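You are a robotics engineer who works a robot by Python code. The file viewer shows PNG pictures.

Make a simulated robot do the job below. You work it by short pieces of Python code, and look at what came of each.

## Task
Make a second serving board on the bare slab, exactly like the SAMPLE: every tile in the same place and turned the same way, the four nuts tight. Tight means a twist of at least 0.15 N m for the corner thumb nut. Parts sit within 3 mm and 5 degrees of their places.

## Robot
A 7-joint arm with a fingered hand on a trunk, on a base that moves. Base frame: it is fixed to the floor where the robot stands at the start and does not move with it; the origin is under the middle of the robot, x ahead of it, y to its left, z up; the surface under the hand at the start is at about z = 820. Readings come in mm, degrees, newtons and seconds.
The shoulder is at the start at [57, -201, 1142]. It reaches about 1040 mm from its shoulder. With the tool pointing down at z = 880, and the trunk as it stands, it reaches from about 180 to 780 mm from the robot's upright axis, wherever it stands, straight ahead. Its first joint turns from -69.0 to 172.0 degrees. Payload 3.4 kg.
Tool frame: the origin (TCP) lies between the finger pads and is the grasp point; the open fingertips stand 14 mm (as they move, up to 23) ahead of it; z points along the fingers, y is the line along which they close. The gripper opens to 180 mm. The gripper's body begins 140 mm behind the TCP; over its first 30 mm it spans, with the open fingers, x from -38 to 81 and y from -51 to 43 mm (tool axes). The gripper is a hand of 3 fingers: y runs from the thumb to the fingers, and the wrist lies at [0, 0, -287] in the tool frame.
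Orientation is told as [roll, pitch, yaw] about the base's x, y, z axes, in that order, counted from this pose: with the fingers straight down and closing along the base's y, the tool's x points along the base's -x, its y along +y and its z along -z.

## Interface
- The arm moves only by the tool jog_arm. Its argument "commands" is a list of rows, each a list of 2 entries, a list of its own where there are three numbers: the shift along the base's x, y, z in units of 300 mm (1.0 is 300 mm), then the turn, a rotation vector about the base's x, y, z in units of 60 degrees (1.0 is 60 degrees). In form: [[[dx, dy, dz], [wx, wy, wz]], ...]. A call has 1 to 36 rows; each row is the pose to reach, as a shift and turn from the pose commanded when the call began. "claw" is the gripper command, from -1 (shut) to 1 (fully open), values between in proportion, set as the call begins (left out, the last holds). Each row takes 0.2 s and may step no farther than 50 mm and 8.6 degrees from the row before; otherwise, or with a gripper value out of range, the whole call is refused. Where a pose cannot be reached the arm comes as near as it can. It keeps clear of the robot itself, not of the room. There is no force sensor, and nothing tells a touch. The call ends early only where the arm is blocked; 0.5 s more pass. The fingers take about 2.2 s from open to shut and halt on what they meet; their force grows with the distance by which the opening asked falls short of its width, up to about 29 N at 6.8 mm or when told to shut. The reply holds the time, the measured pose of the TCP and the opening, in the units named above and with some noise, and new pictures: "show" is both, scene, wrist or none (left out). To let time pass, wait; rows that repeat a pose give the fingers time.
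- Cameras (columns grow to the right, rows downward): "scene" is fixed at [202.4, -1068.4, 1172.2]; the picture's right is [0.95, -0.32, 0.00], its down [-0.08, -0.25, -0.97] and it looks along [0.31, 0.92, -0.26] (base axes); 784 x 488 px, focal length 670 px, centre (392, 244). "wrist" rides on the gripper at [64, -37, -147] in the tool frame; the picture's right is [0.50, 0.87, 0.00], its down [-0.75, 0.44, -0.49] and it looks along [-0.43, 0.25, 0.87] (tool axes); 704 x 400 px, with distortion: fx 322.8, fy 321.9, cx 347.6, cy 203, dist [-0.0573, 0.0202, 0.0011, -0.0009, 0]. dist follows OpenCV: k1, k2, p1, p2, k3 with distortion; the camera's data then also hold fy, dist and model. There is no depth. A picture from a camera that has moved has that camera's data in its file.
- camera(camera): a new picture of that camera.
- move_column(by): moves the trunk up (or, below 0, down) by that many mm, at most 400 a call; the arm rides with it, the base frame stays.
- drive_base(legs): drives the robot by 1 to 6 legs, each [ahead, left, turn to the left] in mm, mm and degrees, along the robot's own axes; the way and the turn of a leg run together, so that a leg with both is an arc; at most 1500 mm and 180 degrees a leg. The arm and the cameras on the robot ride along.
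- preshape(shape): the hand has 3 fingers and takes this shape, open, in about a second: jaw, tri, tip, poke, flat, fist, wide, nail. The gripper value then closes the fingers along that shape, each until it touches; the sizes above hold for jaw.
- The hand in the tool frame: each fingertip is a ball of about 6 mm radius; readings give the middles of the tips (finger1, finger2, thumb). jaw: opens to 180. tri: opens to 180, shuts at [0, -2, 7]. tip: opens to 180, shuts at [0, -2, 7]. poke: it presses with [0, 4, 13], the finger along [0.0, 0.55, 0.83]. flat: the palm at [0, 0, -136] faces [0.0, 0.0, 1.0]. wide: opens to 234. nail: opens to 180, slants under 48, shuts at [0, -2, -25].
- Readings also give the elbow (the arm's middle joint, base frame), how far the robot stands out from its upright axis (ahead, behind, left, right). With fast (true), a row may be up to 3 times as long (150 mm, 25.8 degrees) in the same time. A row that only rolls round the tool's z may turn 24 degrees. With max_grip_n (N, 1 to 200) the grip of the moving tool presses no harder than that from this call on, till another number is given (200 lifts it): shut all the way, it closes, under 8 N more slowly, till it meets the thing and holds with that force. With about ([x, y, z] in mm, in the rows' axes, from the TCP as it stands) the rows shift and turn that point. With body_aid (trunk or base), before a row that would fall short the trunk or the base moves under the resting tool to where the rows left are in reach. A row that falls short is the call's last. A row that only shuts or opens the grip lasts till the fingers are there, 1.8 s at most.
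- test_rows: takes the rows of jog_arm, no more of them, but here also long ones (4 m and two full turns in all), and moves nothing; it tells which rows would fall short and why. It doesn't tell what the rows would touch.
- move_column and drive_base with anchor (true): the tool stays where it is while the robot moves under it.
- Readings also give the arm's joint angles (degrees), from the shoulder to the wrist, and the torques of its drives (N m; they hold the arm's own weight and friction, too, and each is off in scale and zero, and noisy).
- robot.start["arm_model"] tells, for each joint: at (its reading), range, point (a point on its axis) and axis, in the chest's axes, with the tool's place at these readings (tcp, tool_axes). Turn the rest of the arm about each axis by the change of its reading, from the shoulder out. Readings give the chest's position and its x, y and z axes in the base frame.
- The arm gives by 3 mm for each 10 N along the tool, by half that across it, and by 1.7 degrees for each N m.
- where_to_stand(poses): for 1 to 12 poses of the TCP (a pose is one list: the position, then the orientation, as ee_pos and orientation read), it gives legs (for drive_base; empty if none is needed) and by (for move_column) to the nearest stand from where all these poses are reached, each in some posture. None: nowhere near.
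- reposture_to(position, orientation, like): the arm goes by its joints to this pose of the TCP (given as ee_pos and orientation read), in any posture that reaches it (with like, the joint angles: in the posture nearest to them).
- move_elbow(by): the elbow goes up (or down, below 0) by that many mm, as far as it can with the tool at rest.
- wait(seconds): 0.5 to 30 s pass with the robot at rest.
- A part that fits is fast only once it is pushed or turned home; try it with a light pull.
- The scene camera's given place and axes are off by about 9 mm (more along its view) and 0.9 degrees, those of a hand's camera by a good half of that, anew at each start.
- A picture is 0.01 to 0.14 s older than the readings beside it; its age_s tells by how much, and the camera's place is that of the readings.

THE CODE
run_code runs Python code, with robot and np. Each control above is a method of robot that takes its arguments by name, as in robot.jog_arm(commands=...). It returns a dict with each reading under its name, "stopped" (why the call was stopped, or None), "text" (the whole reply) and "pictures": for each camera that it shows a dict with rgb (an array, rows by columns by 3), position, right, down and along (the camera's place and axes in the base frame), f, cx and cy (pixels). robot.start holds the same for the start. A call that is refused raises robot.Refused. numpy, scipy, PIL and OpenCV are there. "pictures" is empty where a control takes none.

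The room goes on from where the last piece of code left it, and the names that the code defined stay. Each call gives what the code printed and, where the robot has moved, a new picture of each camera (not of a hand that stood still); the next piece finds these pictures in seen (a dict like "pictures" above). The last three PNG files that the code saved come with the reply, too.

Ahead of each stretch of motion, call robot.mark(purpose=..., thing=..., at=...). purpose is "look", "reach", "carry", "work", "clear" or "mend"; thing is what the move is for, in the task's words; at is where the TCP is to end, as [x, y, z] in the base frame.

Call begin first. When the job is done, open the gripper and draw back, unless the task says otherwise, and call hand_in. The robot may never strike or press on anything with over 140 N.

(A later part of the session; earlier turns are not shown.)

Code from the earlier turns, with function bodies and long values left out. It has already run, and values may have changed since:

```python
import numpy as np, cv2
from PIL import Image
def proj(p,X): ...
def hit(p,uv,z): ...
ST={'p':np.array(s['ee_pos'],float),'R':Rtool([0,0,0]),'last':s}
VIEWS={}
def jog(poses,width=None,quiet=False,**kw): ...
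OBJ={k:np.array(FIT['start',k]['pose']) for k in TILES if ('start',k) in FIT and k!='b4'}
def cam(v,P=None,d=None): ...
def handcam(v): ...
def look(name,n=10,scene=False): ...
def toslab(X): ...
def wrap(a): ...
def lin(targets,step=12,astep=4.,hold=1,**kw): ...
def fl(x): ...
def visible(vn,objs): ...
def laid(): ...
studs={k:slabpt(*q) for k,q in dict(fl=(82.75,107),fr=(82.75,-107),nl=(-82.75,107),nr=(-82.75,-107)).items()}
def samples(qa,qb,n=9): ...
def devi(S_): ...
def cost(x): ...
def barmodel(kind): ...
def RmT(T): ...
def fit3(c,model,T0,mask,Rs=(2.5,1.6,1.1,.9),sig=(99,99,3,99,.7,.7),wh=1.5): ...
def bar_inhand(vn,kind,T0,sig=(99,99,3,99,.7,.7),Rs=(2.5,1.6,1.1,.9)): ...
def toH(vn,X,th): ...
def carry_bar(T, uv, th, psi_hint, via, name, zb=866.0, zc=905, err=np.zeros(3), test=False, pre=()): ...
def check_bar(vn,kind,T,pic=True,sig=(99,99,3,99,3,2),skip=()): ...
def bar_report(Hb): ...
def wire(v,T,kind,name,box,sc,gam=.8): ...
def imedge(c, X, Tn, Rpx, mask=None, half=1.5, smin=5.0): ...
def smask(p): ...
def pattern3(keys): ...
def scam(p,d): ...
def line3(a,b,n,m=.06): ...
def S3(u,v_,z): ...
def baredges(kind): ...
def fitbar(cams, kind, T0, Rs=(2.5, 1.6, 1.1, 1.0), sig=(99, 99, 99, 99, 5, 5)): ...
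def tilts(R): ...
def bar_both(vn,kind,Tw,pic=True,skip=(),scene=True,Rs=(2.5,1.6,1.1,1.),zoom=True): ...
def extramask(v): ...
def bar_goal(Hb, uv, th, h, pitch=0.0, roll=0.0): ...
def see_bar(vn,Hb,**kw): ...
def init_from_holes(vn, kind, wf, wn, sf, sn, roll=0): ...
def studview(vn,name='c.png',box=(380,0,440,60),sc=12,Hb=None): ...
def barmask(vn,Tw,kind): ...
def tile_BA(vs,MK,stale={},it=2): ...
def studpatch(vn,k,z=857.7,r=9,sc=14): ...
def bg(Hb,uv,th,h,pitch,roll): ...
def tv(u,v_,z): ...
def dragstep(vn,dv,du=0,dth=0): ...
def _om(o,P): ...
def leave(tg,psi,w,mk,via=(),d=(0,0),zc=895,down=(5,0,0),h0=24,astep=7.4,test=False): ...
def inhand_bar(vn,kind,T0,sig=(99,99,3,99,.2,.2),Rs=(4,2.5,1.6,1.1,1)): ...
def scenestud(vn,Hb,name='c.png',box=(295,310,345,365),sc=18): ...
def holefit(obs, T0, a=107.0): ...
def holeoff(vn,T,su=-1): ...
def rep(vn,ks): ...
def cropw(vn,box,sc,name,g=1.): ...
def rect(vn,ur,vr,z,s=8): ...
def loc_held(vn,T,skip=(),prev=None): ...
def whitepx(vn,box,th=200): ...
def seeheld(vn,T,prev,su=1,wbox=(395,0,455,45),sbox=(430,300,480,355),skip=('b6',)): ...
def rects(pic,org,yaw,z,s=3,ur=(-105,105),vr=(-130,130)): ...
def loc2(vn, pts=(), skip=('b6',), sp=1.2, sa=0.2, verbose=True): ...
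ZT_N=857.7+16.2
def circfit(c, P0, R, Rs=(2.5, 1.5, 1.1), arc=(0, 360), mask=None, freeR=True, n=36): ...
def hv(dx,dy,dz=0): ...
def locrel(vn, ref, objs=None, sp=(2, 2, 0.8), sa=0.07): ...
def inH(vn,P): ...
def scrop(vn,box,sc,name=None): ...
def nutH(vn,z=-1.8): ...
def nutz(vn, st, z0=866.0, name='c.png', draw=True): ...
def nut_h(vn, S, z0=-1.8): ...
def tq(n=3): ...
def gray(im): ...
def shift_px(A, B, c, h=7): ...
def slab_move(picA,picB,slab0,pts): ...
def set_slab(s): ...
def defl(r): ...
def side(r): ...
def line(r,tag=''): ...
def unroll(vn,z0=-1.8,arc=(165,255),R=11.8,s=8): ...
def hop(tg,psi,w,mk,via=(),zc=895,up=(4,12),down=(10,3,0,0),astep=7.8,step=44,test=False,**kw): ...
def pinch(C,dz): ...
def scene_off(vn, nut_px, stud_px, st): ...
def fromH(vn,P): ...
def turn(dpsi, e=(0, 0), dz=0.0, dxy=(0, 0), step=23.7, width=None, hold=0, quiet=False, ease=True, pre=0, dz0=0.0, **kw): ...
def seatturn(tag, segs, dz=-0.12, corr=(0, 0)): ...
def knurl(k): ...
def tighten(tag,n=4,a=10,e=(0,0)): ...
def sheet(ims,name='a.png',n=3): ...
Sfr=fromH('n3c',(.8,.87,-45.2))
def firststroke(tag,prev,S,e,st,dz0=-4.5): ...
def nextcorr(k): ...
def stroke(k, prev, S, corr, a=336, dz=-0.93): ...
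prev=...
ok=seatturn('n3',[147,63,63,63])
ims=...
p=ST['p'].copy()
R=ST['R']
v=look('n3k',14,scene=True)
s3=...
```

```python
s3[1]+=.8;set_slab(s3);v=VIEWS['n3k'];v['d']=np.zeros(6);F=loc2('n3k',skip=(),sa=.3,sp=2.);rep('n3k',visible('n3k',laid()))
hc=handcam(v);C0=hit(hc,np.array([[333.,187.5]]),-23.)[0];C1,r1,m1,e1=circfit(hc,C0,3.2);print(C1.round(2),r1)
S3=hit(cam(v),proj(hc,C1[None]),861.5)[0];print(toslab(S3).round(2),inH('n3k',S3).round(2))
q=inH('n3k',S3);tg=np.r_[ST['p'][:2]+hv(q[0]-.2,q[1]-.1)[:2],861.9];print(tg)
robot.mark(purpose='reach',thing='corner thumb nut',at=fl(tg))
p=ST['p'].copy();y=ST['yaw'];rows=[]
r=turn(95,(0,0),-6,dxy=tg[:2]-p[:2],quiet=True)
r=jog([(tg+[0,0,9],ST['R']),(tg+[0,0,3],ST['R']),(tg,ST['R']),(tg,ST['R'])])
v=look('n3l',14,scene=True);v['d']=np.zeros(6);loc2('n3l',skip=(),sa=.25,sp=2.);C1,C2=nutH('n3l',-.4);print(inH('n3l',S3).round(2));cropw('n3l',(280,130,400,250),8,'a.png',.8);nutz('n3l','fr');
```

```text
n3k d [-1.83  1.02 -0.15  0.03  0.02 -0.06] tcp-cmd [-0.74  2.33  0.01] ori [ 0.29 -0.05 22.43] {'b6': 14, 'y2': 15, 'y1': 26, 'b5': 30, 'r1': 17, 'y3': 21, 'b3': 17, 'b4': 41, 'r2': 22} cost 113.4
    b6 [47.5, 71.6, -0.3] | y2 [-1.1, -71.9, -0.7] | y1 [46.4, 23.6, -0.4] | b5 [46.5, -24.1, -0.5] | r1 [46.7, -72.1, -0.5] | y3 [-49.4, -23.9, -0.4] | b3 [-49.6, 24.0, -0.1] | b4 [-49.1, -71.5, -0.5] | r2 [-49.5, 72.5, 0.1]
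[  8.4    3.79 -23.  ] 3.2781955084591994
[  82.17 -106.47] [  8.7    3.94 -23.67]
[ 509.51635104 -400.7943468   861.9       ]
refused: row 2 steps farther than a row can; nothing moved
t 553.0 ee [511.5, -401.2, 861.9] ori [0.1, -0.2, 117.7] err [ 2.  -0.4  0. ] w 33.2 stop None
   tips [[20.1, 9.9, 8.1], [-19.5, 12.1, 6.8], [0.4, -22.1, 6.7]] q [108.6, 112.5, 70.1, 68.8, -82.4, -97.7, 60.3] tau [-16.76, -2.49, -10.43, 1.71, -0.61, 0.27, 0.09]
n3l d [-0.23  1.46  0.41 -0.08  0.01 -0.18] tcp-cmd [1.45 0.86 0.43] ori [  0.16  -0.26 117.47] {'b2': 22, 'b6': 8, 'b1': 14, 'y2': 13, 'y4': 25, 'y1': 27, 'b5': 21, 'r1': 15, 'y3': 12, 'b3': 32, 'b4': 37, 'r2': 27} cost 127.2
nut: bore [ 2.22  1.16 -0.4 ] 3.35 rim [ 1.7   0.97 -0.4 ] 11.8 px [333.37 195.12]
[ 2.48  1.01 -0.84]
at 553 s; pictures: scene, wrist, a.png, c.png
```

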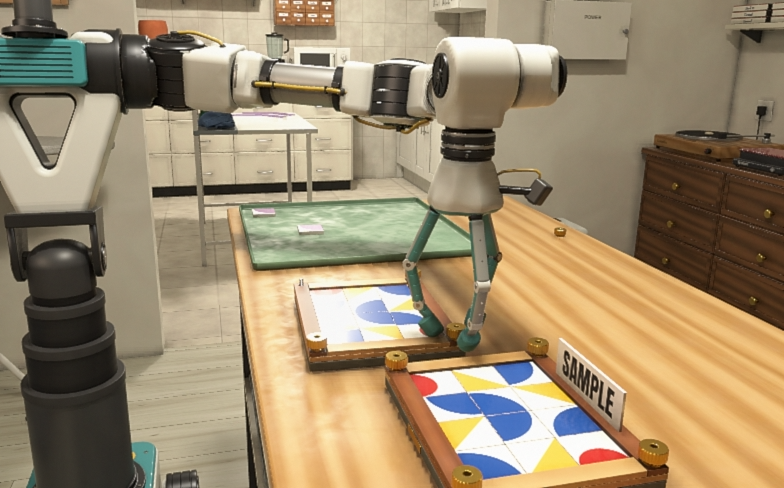

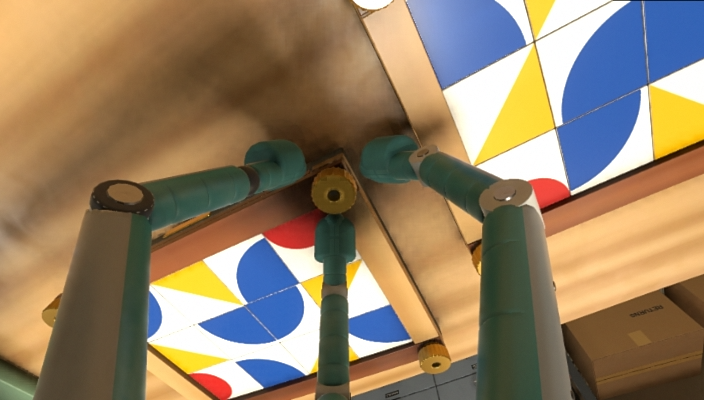

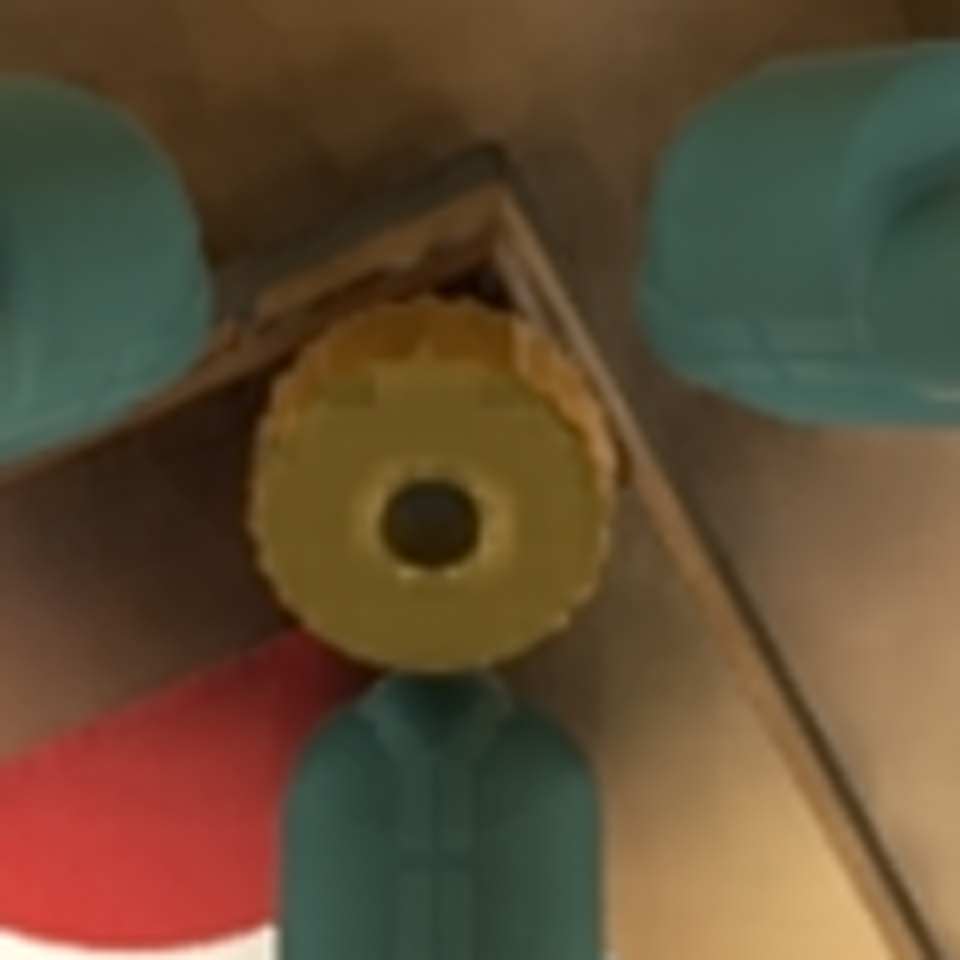

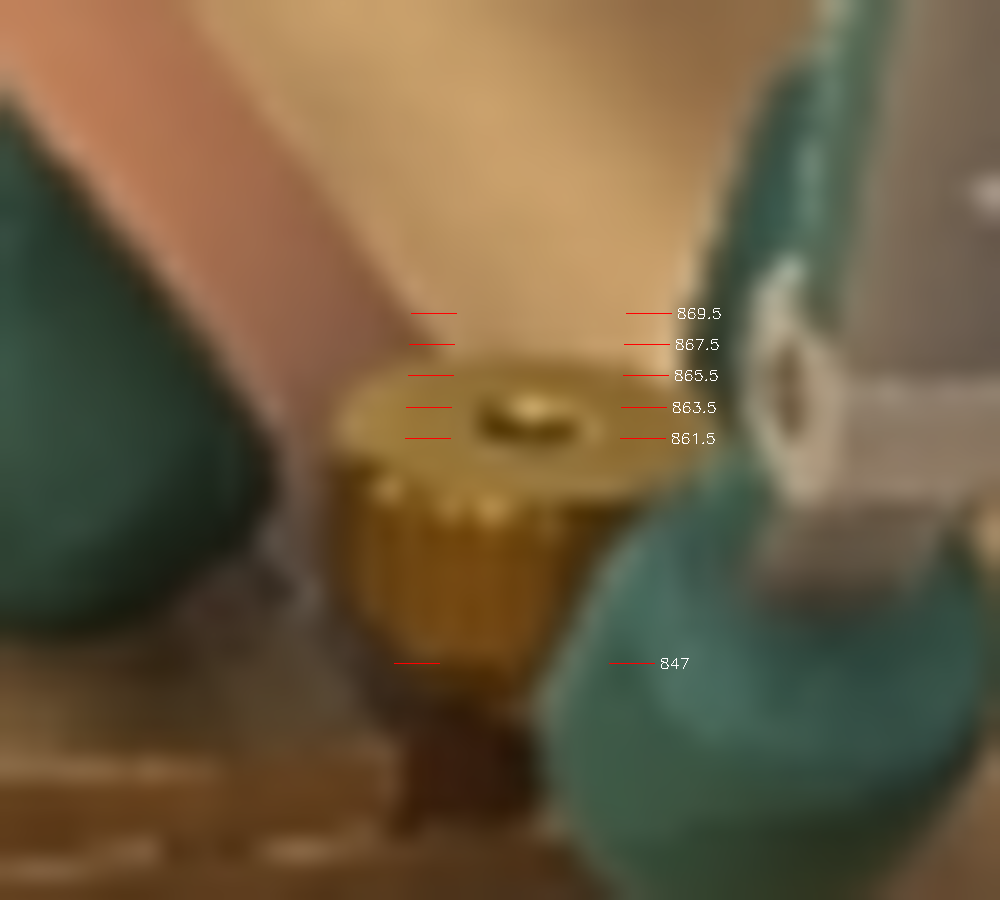

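```python
def climbing(r): return defl(r)[0].min()<12.3 or np.array(r['fingertips'])[:,2].min()<4.0 or side(r)>7.
def tighten(tag,n=6,a=10,goal=.25):
    look(tag+'0',3);ims=[cropw(tag+'0',(285,135,385,235),4,None,.8)];T=[]
    for i in range(n):
        if climbing(ST['last']): print('finger climbing');break
        if ST['last']['joint angles'][6]+a>170: print('wrist at its end');break
        r=turn(-a,(0,0),0,step=a+.1,ease=False,quiet=True);line(r,'%s %d'%(tag,a*(i+1)));k=tag+str(i+1);look(k,3);ims.append(cropw(k,(285,135,385,235),4,None,.8));print('   knurl %.1f %.1f'%knurl(k))
        T.append(((r['joint torques'][6]-.03)*.6+wrap(r['orientation'][2]-ST['yaw'])/1.7*.4))
        if len(T)>1 and np.mean(T[-2:])>goal: break
    print('twist estimates',np.round(T,2));return ims,T
p=ST['p']+hv(1.4,.7,-.5);r=jog([(p,ST['R']),(p,ST['R'])],quiet=True);look('n3m',6);C1,C2=nutH('n3m',0.)
robot.mark(purpose='work',thing='corner thumb nut',at=fl(p))
if np.hypot(C1[0]-.1,C1[1]-.1)<1.3:
    r=jog([(p,ST['R'])],17,max_grip_n=200,quiet=True);line(r,'closed');ims,T=tighten('t3b_',7);print('start knurl %.1f %.1f'%knurl('t3b_0'));sheet(ims,n=4)
    if climbing(ST['last']): r=jog([(ST['p'].copy(),ST['R'])],34,quiet=True);line(r,'opened')
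```

```text
nut: bore [1.32 0.25 0.  ] 3.45 rim [1.35 0.14 0.  ] 11.52 px [332.64 193.4 ]
closed t 555.0 w 21.4 rho [15.4 14.7 15.3] lat [ 0.3 -0.5 -0.8] z [6.5 7.2 6.5] side 0.4 N yawerr 0.0 tau7 0.05 err [ 0.6 -1.  -2. ]
t3b_ 10 t 556.8 w 22.1 rho [14.4 14.2 15.3] lat [ 1.1  1.3 -0.8] z [7.5 5.7 6.5] side 3.1 N yawerr 0.3 tau7 0.01 err [ 0.3 -1.1 -1.7]
   knurl 0.4 -3.3
t3b_ 20 t 557.7 w 22.1 rho [14.5 14.6 15.3] lat [ 3.6  2.2 -0.8] z [7.  6.1 6.5] side 3.0 N yawerr 0.4 tau7 0.19 err [ 0.1 -1.  -1.5]
   knurl 0.6 1.8
t3b_ 30 t 558.5 w 21.3 rho [12.5 15.7 15.3] lat [ 4.5  3.3 -0.8] z [5.9 6.8 6.5] side 5.7 N yawerr 0.2 tau7 0.21 err [ 0.1 -1.1 -1. ]
   knurl 1.1 -6.8
t3b_ 40 t 559.4 w 8.7 rho [ -7.2 -17.2  -7.8] lat [-18.1 -17.8  -0.5] z [-2.3 -8.8 -3.1] side 5.7 N yawerr -0.1 tau7 0.10 err [-4.6 -2.1  3.1]
   knurl 0.1 7.4
finger climbing
twist estimates [0.06 0.19 0.16 0.02]
start knurl 0.2 -6.3
opened t 561.9 w 34.9 rho [22.9 26.1 23.5] lat [0.3 1.2 0.6] z [7.6 7.3 6.9] side 3.4 N yawerr 0.0 tau7 0.07 err [-0.7  0.8  2. ]
at 562 s; pictures: scene, wrist, a.png
```

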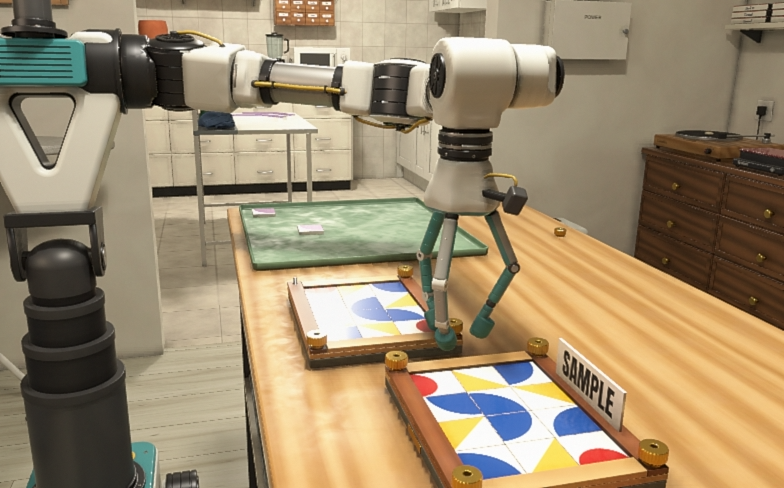

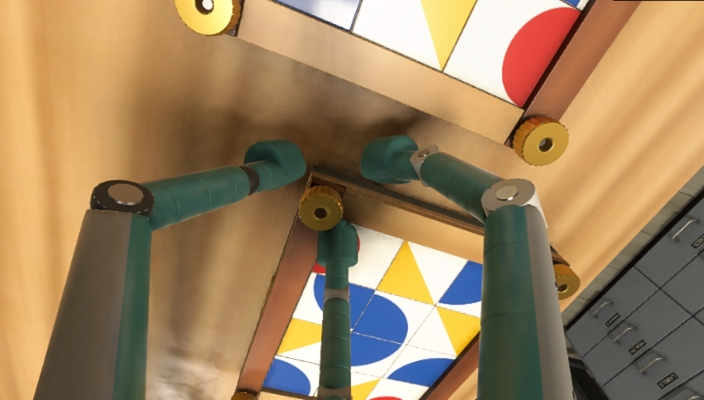

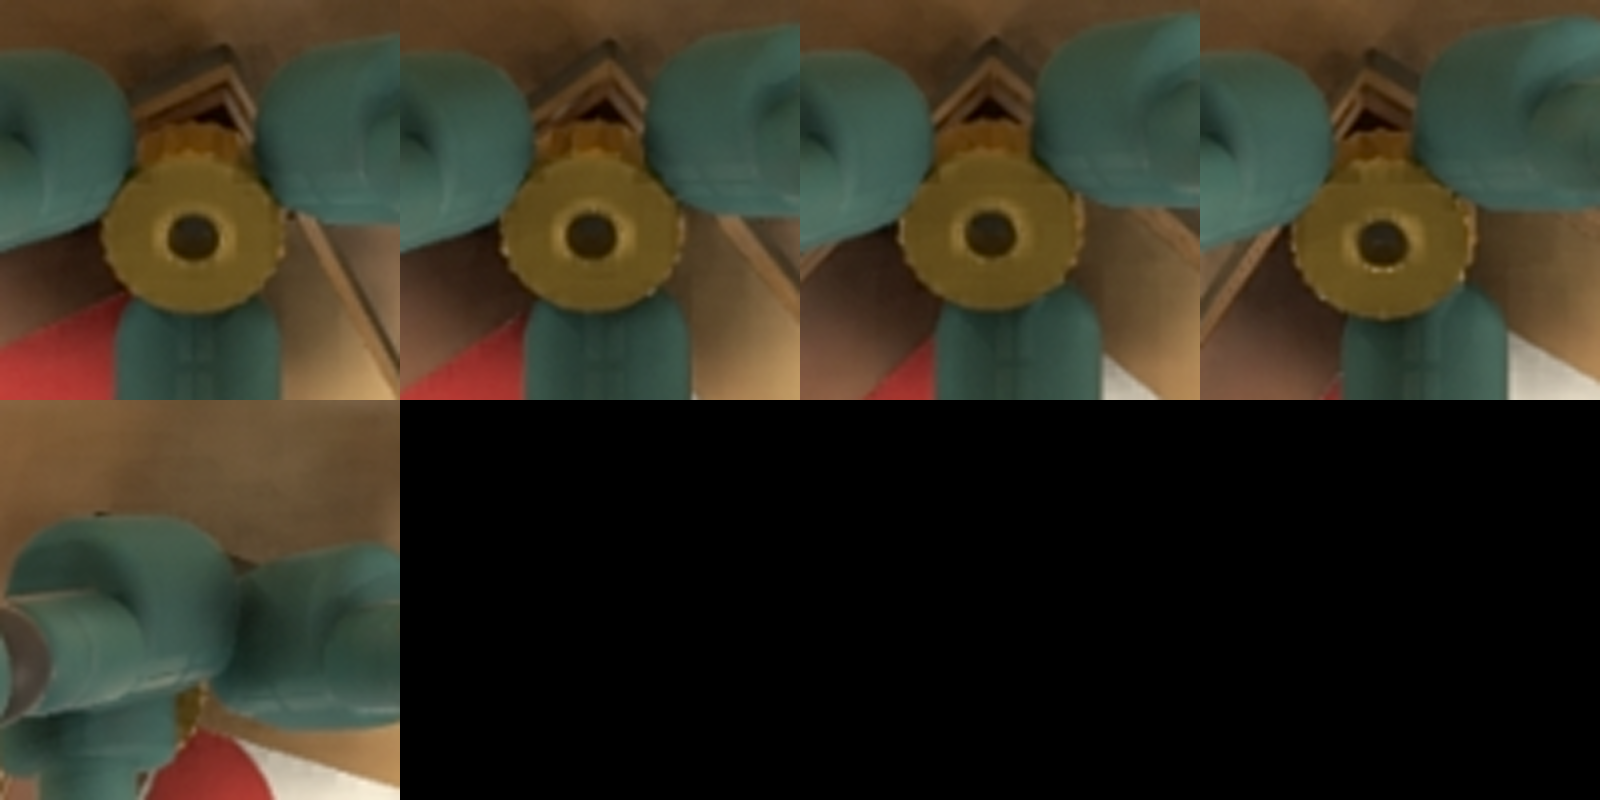

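```python
v=look('n3n',10,scene=True);hc=handcam(v);C0=hit(hc,np.array([[320.,208.]]),-1.5)[0];C1,r1,m1,e1=circfit(hc,C0,3.3);print(C1.round(2),r1)
tg=ST['p']+hv(C1[0]+.4,C1[1]-1.2,0);tg[2]=862.6
robot.mark(purpose='mend',thing='corner thumb nut',at=fl(tg))
r=lin([(tg,ST['R'])],step=5,hold=1)
v=look('n3o',14,scene=True);nutH('n3o',-1.)
s4=slab_move(VIEWS['n3l']['scene'],VIEWS['n3o']['scene'],OBJ['slab'],[(-82.75,107,851),(-82.75,-107,856),(-92,-117,838),(92,-117,838),(-73,97,845)]);print((s4-OBJ['slab']).round(2))
Image.fromarray(np.vstack([scrop(k,(280,255,480,380),5) for k in('n3l','n3o')])).save('b.png');cropw('n3o',(280,130,400,250),8,'a.png',.8);
```

```text
[13.39 -1.2  -1.5 ] 2.5061489584781556
t 563.4 ee [516.2, -386.9, 863.8] ori [0.2, -0.1, 77.6] err [2.6 0.  1.2] w 32.9 stop None
   tips [[20.0, 11.2, 7.6], [-17.6, 8.3, 7.6], [-0.6, -23.5, 6.9]] q [108.8, 110.0, 70.4, 71.7, -83.4, -97.4, 99.8] tau [-16.56, -2.28, -10.9, 2.31, -0.7, 0.14, 0.02]
nut: bore [ 0.2   3.96 -1.  ] 3.36 rim [-0.29  3.69 -1.  ] 11.77 px [339.95 193.95]
[([-6.12, -1.38], 0.87), ([-0.12, -2.88], 0.99), ([-0.5, -2.62], 0.87), ([7.0, -7.0], 0.33), ([-6.0, -1.75], 0.96)] res [-0.01, -0.03, -0.49, 0.11, 0.33, -0.24, 0.03, 0.2]
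[-2.97 11.16  2.23]
at 563 s; pictures: scene, wrist, b.png, a.png
```

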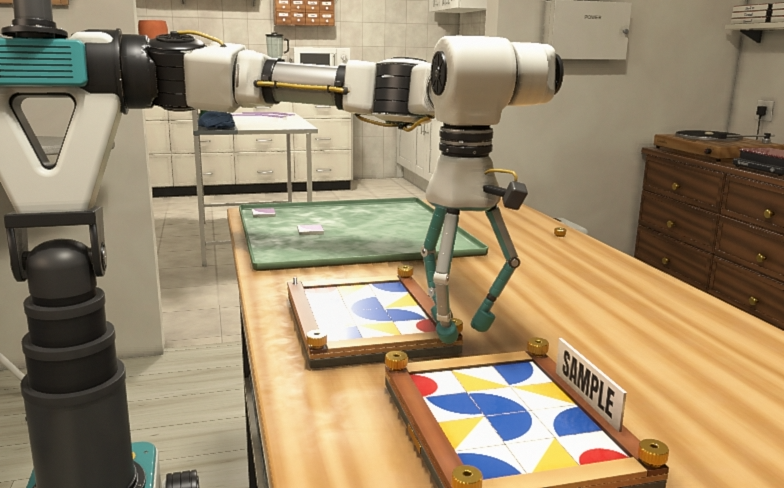

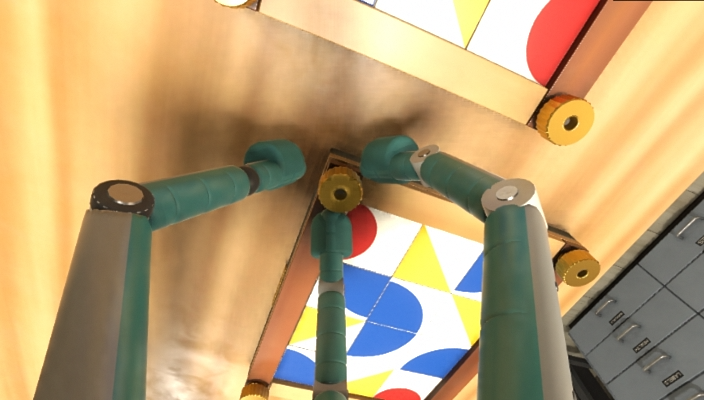

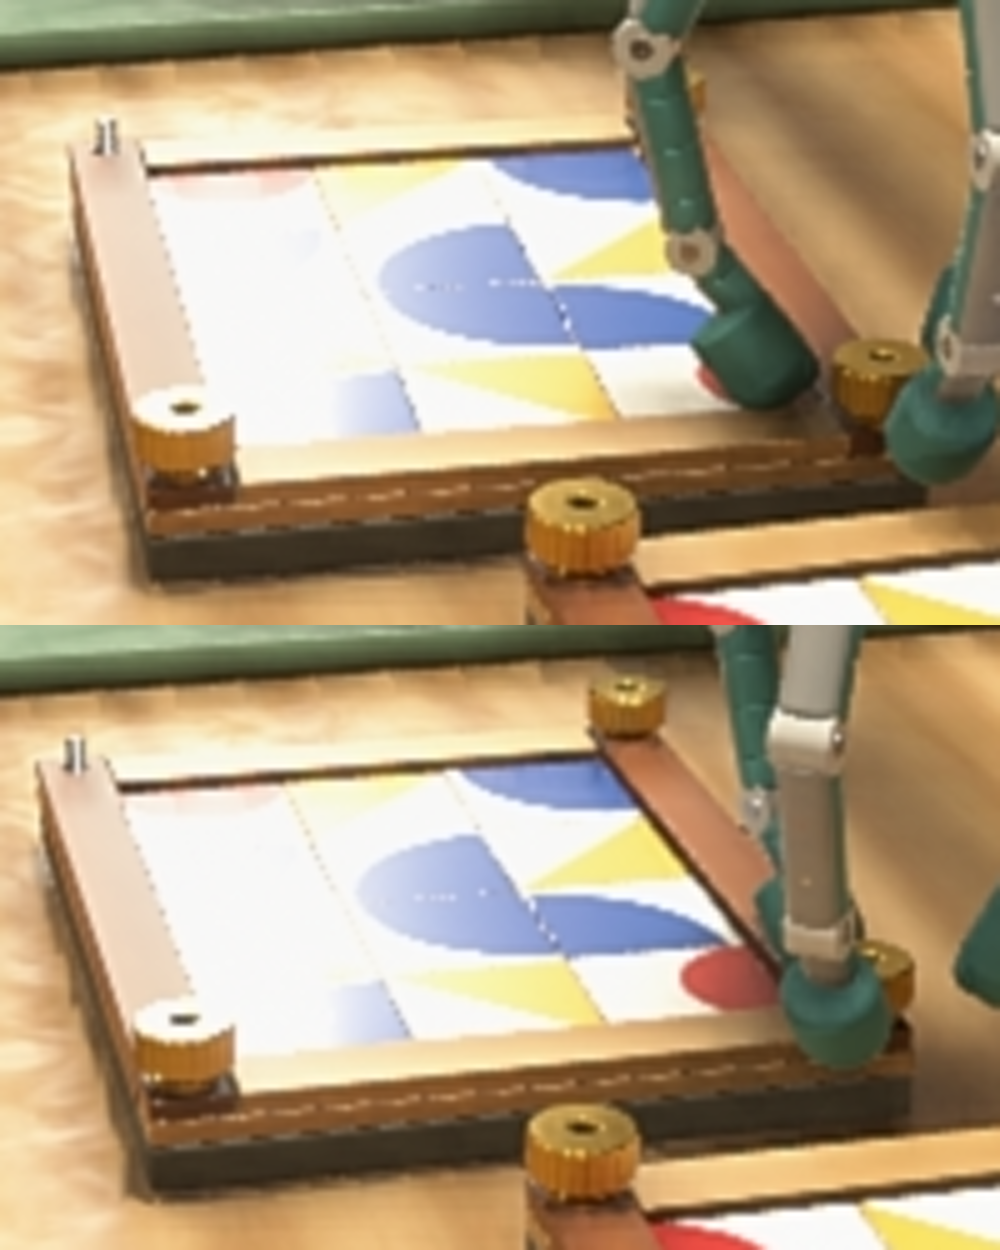

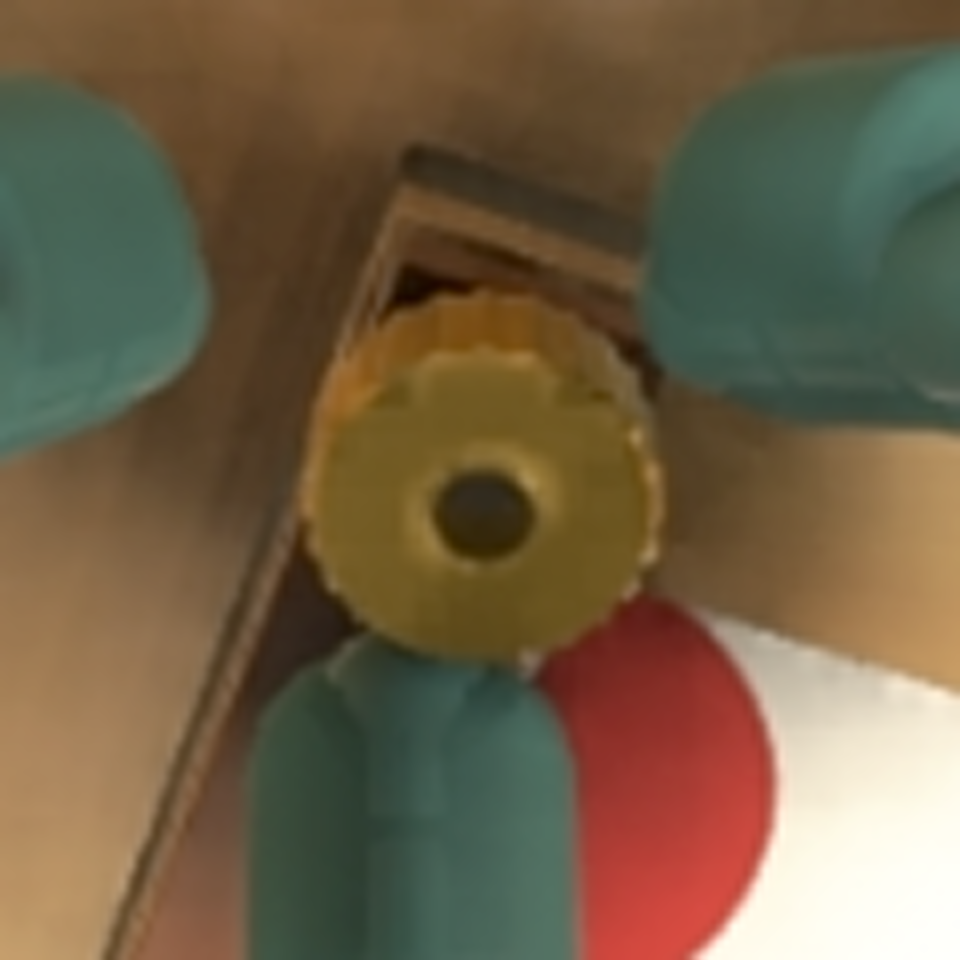

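```python
set_slab(s4)
p=ST['p']+hv(.5,2.0,-.3);r=jog([(p,ST['R']),(p,ST['R'])],quiet=True);line(r,'centred')
v=look('n3p',10,scene=True);C1,C2=nutH('n3p',-1.);v['d']=np.zeros(6);loc2('n3p',skip=(),sa=.25,sp=2.);rep('n3p',visible('n3p',laid()));print(cam(v)['tcp'].round(1))
cropw('n3p',(280,130,400,250),8,'a.png',.8);
```

```text
centred t 564.2 w 34.2 rho [22.9 23.2 23.5] lat [0.3 0.1 0.6] z [7.6 7.4 6.9] side 0.3 N yawerr -0.0 tau7 0.00 err [0.1 0.6 1.2]
nut: bore [-0.02  2.05 -1.  ] 3.4 rim [-0.27  2.05 -1.  ] 11.61 px [336.95 192.02]
n3p d [ 0.29  1.84 -1.88  0.08  0.31 -0.14] tcp-cmd [ 0.39  2.38 -0.48] ori [ 0.53 -0.09 77.45] {'b2': 20, 'b6': 27, 'b1': 14, 'y2': 27, 'y4': 18, 'y1': 19, 'b5': 9, 'r1': 10, 'y3': 13, 'b3': 32, 'r2': 18} cost 167.8
    b2 [-1.8, 23.9, 0.2] | b6 [47.2, 71.9, -0.9] | b1 [-1.7, -23.7, -0.9] | y2 [-1.0, -71.8, -0.3] | y4 [-1.1, 72.4, -0.2] | y1 [46.2, 23.2, -0.6] | r1 [46.7, -71.9, -0.5] | y3 [-49.2, -24.1, -0.0] | b3 [-49.7, 23.8, -0.5] | r2 [-49.1, 72.5, -0.2]
[ 512.1 -383.6  861.8]
at 564 s; pictures: scene, wrist, a.png
```

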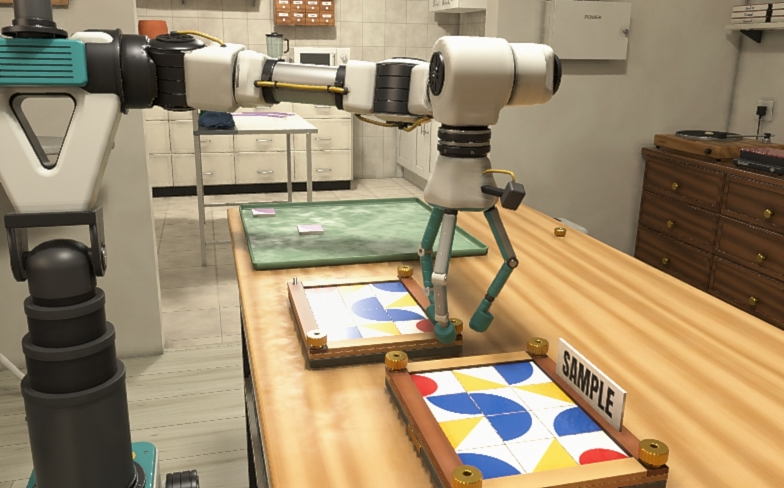

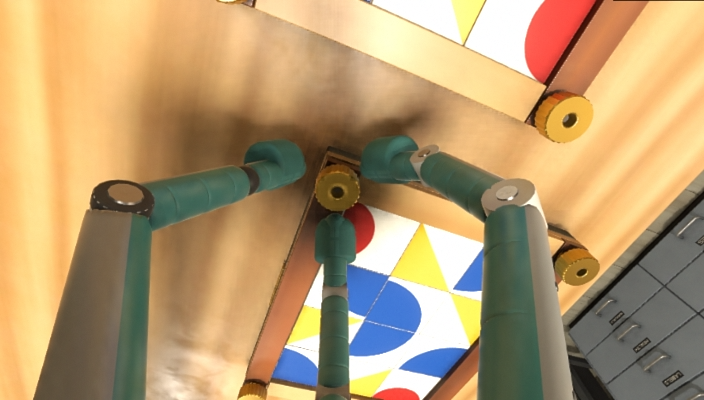

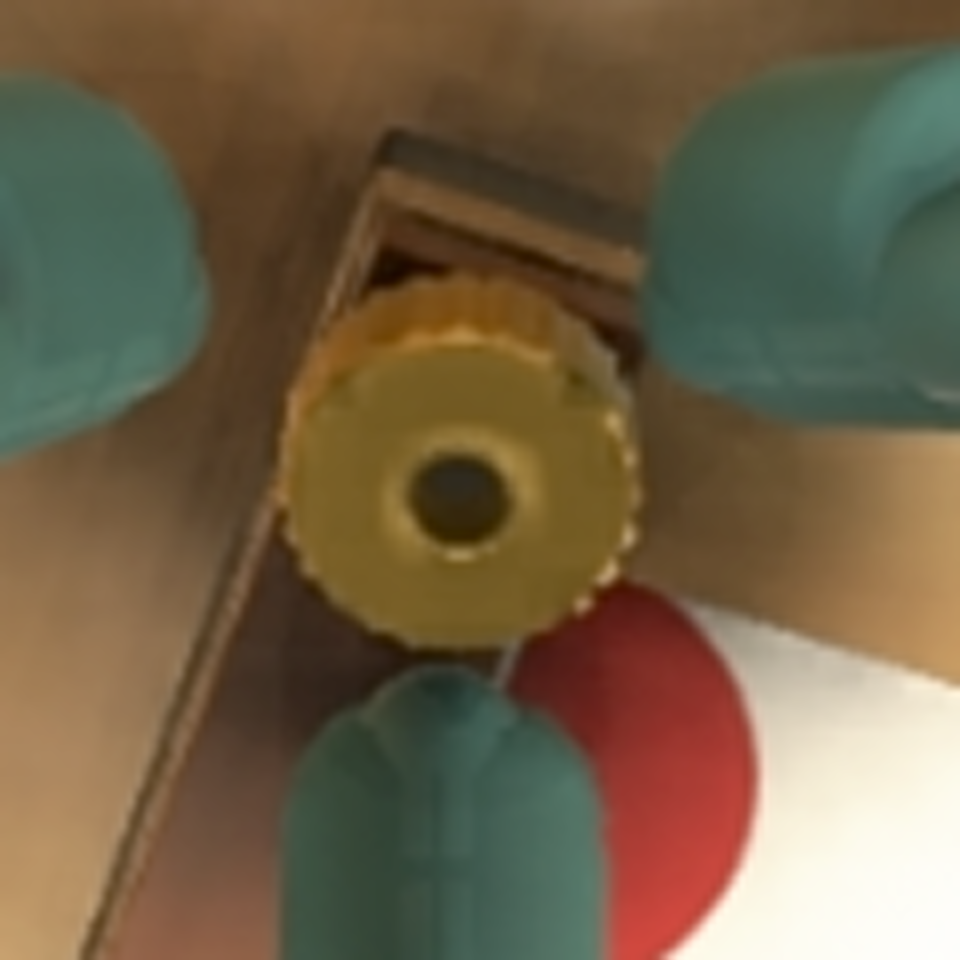

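```python
def est(r): return (r['joint torques'][6]-.035)*.6+wrap(r['orientation'][2]-ST['yaw'])/1.7*.4
def tighten(tag,n=9,a=7,goal=.24,lim=2.6,T=None):
    ims=[];T=[] if T is None else T;tot=0;waits=0
    for i in range(n+5):
        r=ST['last'];rho,lat=defl(r)
        if climbing(r) or abs(lat).max()>4.2: print('stop: fingers not steady');break
        if len(T)>2 and np.mean(T[-3:])>goal: print('goal reached');break
        if abs(lat[:2]).max()>lim or side(r)>5.:
            if waits>=2: print('stop: wind-up stays');break
            r=robot.wait(seconds=.6);ST['last']=r;waits+=1;line(r,'   pause')
        else:
            if tot>=n*a or r['joint angles'][6]+a>170.5: print('stop: end of travel');break
            r=turn(-a,(0,0),0,step=a+.1,ease=False,quiet=True);tot+=a;waits=0;line(r,'%s %d'%(tag,tot))
        T.append(est(r));k=tag+str(i);look(k,2);ims.append(cropw(k,(285,135,385,235),3,None,.8));print('   knurl %.1f %.1f'%knurl(k))
    print('twist estimates',np.round(T,2));return ims,T
robot.mark(purpose='work',thing='corner thumb nut',at=fl(ST['p']))
r=jog([(ST['p'].copy(),ST['R'])],17,max_grip_n=16,quiet=True);line(r,'closed');look('t3c',3);print('   knurl %.1f %.1f'%knurl('t3c'))
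ims,T=tighten('t3c_')
r=jog([(ST['p'].copy(),ST['R'])],34,max_grip_n=200,quiet=True);line(r,'opened');look('n3q',8,scene=True);sheet(ims+[cropw('n3q',(285,135,385,235),3,None,.8)],n=5)
```

```text
closed t 565.5 w 22.5 rho [16.5 15.6 13.7] lat [ 0.9  0.1 -0.6] z [5.9 6.1 6.2] side 0.5 N yawerr -0.0 tau7 0.06 err [0.5 0.  1.5]
   knurl 0.6 -2.1
t3c_ 7 t 566.4 w 22.5 rho [16.9 16.  13.2] lat [ 1.4  0.8 -0.5] z [5.  6.1 6. ] side 2.0 N yawerr 0.1 tau7 0.08 err [0.7 0.  1.2]
   knurl 0.4 -1.3
t3c_ 14 t 567.3 w 22.2 rho [16.7 16.5 13.4] lat [2.3 2.2 0.6] z [6.8 6.  4.8] side 0.4 N yawerr 0.1 tau7 0.18 err [ 1.9 -1.6  0.7]
   knurl 0.7 2.3
t3c_ 21 t 568.2 w 22.2 rho [16.7 15.1 13.4] lat [ 2.3 -0.1  0.6] z [6.8 6.5 4.8] side 2.3 N yawerr 0.1 tau7 0.25 err [ 1.8 -1.7  0.7]
   knurl 0.9 6.2
t3c_ 28 t 569.0 w 22.7 rho [16.3 15.5 13.4] lat [ 0.9 -0.1  0.6] z [6.1 5.5 4.8] side 2.8 N yawerr 0.7 tau7 0.39 err [ 1.7 -1.8  0.8]
   knurl 0.8 3.2
t3c_ 35 t 569.9 w 21.8 rho [15.1 16.9 12.6] lat [1.4 0.5 0.1] z [5.8 5.6 5.9] side 4.4 N yawerr 0.2 tau7 0.29 err [0.1 0.5 0.5]
   knurl 0.7 -6.4
goal reached
twist estimates [0.05 0.11 0.15 0.38 0.2 ]
opened t 571.2 w 34.1 rho [22.4 23.6 24. ] lat [-0.4  0.6 -0.2] z [6.6 8.3 7.2] side 0.4 N yawerr -0.0 tau7 0.03 err [ 1.  -0.1 -0.4]
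at 571 s; pictures: scene, wrist, a.png
```

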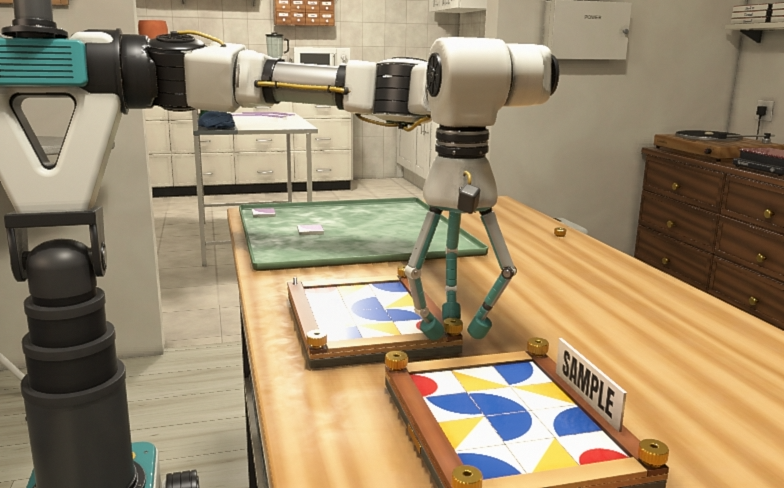

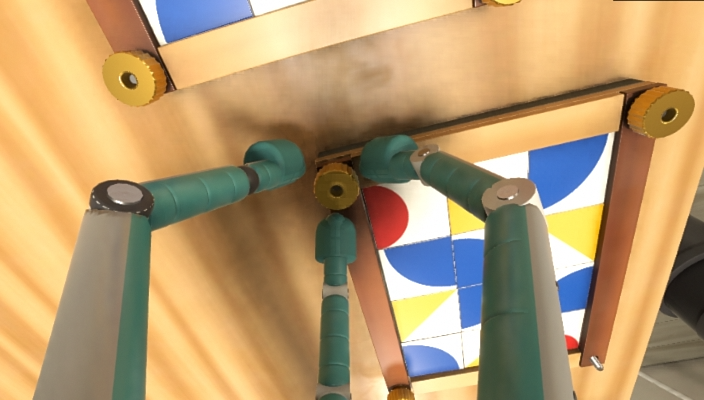

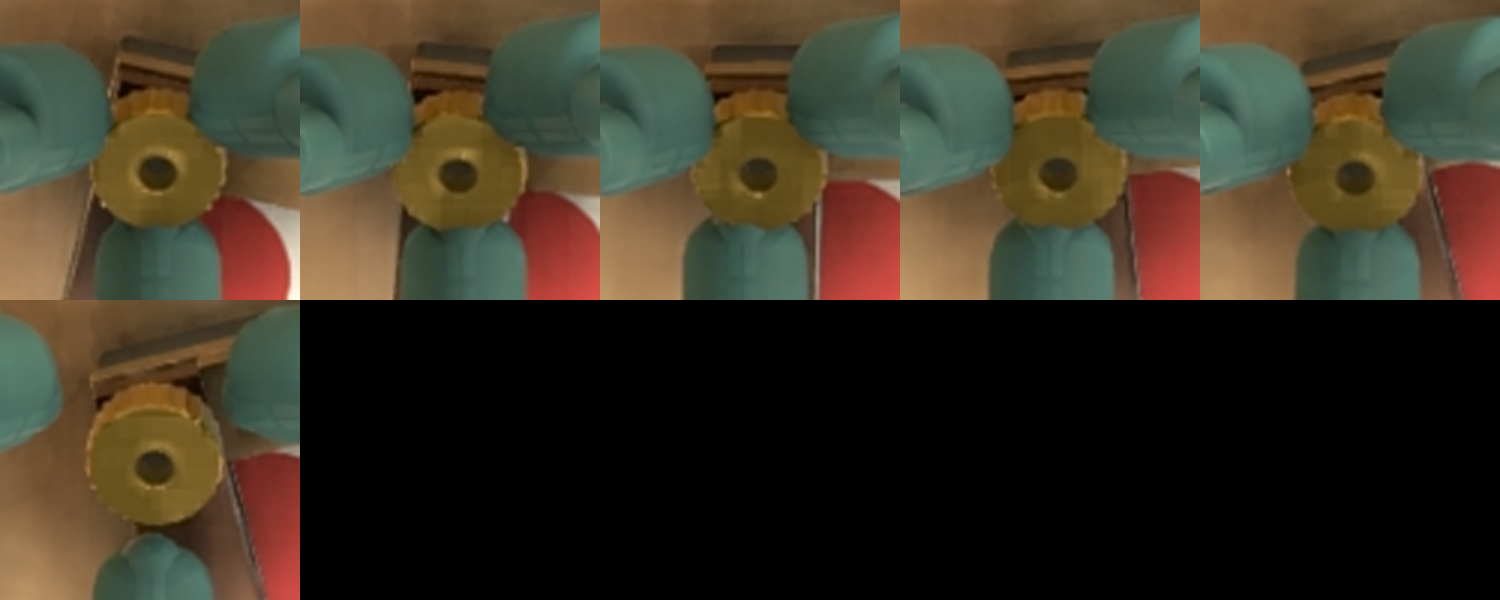

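```python
v=VIEWS['n3q'];v['d']=np.zeros(6);loc2('n3q',skip=(),sa=.25,sp=2.);print({k:q.round(1).tolist() for k,q in studs.items()},ST['yaw'])
robot.mark(purpose='clear',thing='corner thumb nut',at=fl(ST['p']+[0,0,20]))
tg=np.array([933.2-1.5,55.1-2.,840.])
r=hop(tg,-180,37,('reach','corner thumb nut',tg),via=[(720,-170)],zc=900)
if r:
    v=look('n4a',12,scene=True);v['d']=np.zeros(6);cropw('n4a',(255,110,425,270),6,'a.png',.8)
    zt=835.2-cam(v)['tcp'][2];print(zt);C1,C2=nutH('n4a',zt)
```

```text
n3q d [-0.69  1.85  1.07 -0.36 -0.27 -0.03] tcp-cmd [0.17 1.82 0.88] ori [-0.62  0.12 42.6 ] {'b2': 9, 'b6': 32, 'y1': 28, 'b5': 30, 'r1': 22, 'y3': 11, 'b4': 26} cost 162.6
{'fl': [524.4, -171.2], 'fr': [510.9, -384.8], 'nl': [359.3, -160.7], 'nr': [345.7, -374.3]} -317.39999999999986
t 576.3 ee [935.1, 56.5, 840.0] ori [0.0, 0.1, 179.8] err [3.4 3.4 0. ] w 35.7 stop None
   tips [[21.4, 13.3, 7.1], [-21.4, 12.4, 7.3], [0.2, -24.6, 6.8]] q [103.5, 74.6, 90.1, 30.9, -95.5, -87.9, 72.8] tau [1.51, -2.51, -7.7, 0.18, -0.7, 0.31, 0.04]
-4.6947070822870955
nut: bore [ 2.62  2.39 -4.69] 3.58 rim [ 2.81  2.49 -4.69] 11.38 px [335.23 192.93]
at 576 s; pictures: scene, wrist, a.png
```

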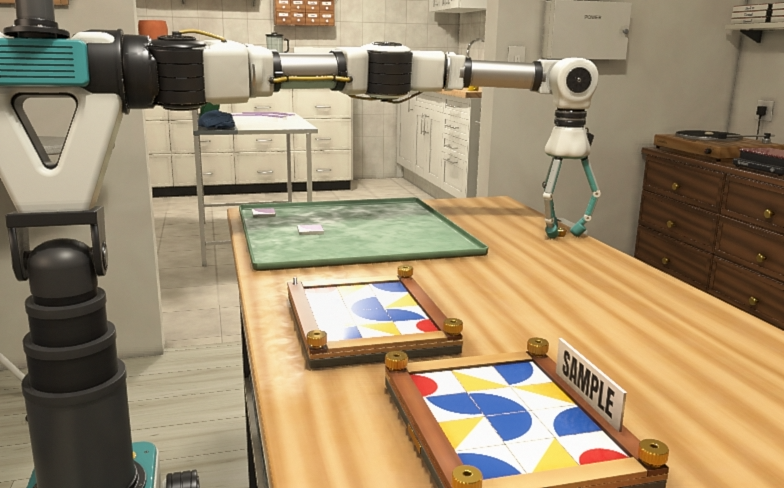

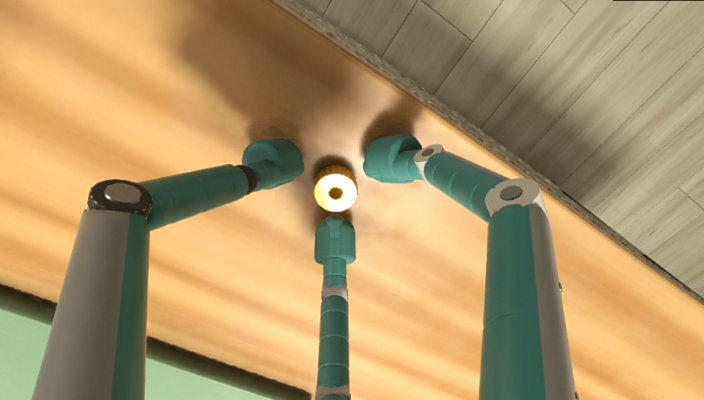

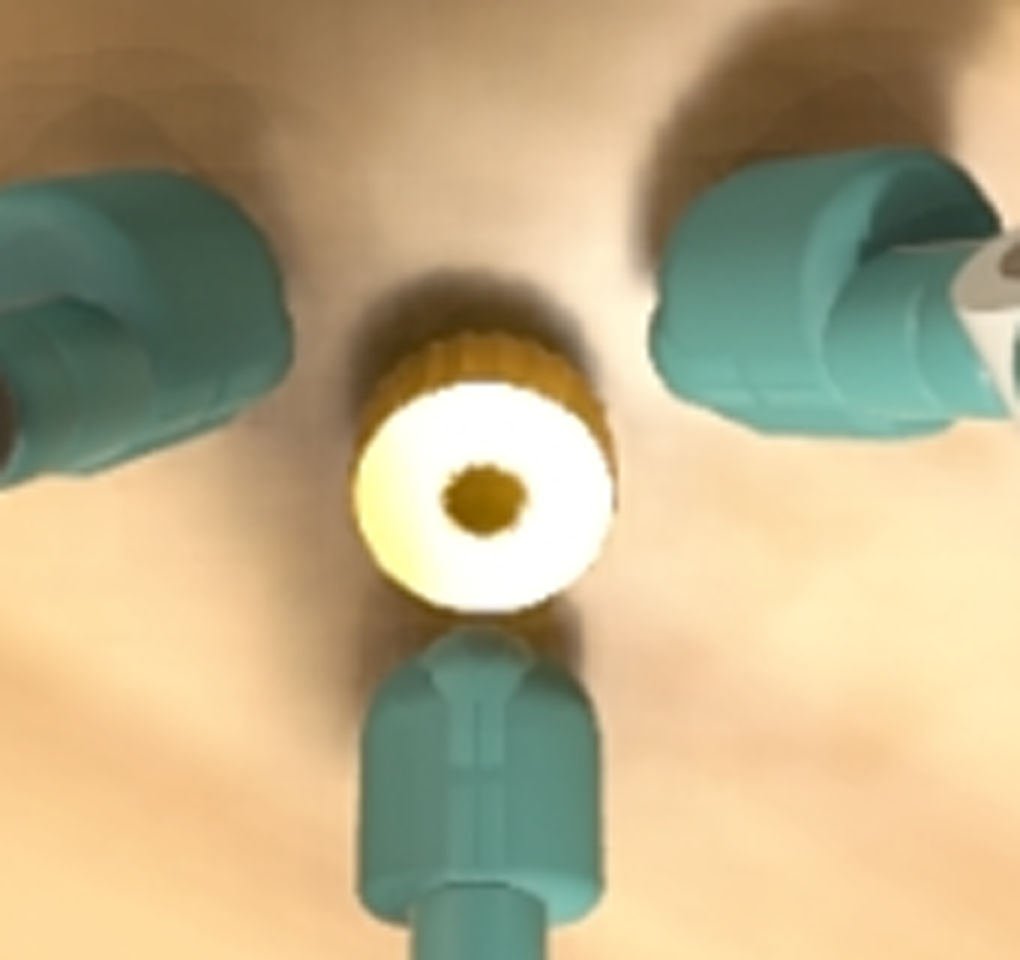

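```python
r=pinch((2.2,2.0),-2.9);print(r['ee_pos']);look('n4b',8);C1,C2=nutH('n4b')
if np.hypot(*C1[:2])<3.5:
    tg=np.r_[studs['nl']-[.6,.8],ZT_N+29]
    r=hop(tg,-66,None,('carry','corner thumb nut',np.r_[studs['nl'],867]),via=[(640,-55)],zc=915,down=(3,0,0))
    v=look('n4c',14,scene=True);cropw('n4c',(280,115,400,235),8,'a.png',.8);scrop('n4c',(262,230,332,300),13,'c.png');nutH('n4c');
```

```text
pinched t 579.9 w 21.7 rho [14.8 15.2 16.2] lat [0.2 0.7 0.3] z [5.6 6.5 7.9] side 0.3 N yawerr -0.3 tau7 0.01 err [-0.5  1.1 -0.6]
[929.2, 52.4, 836.5]
nut: bore [ 1.52  0.01 -1.8 ] 3.74 rim [ 1.73  0.08 -1.8 ] 11.43 px [332.13 191.9 ]
t 585.3 ee [359.4, -160.9, 902.7] ori [-0.2, 0.0, -66.1] err [ 0.7  0.6 -0.2] w 21.6 stop None
   tips [[12.9, 7.2, 5.6], [-13.4, 6.9, 6.8], [-0.3, -16.2, 7.9]] q [113.6, 89.4, 64.6, 126.6, -95.4, -97.2, -152.3] tau [-6.93, -3.94, -9.45, -0.01, -0.73, 0.27, 0.04]
nut: bore [ 1.91  0.03 -1.8 ] 3.5 rim [ 1.69  0.01 -1.8 ] 11.54 px [331.83 192.48]
at 585 s; pictures: scene, wrist, a.png, c.png
```

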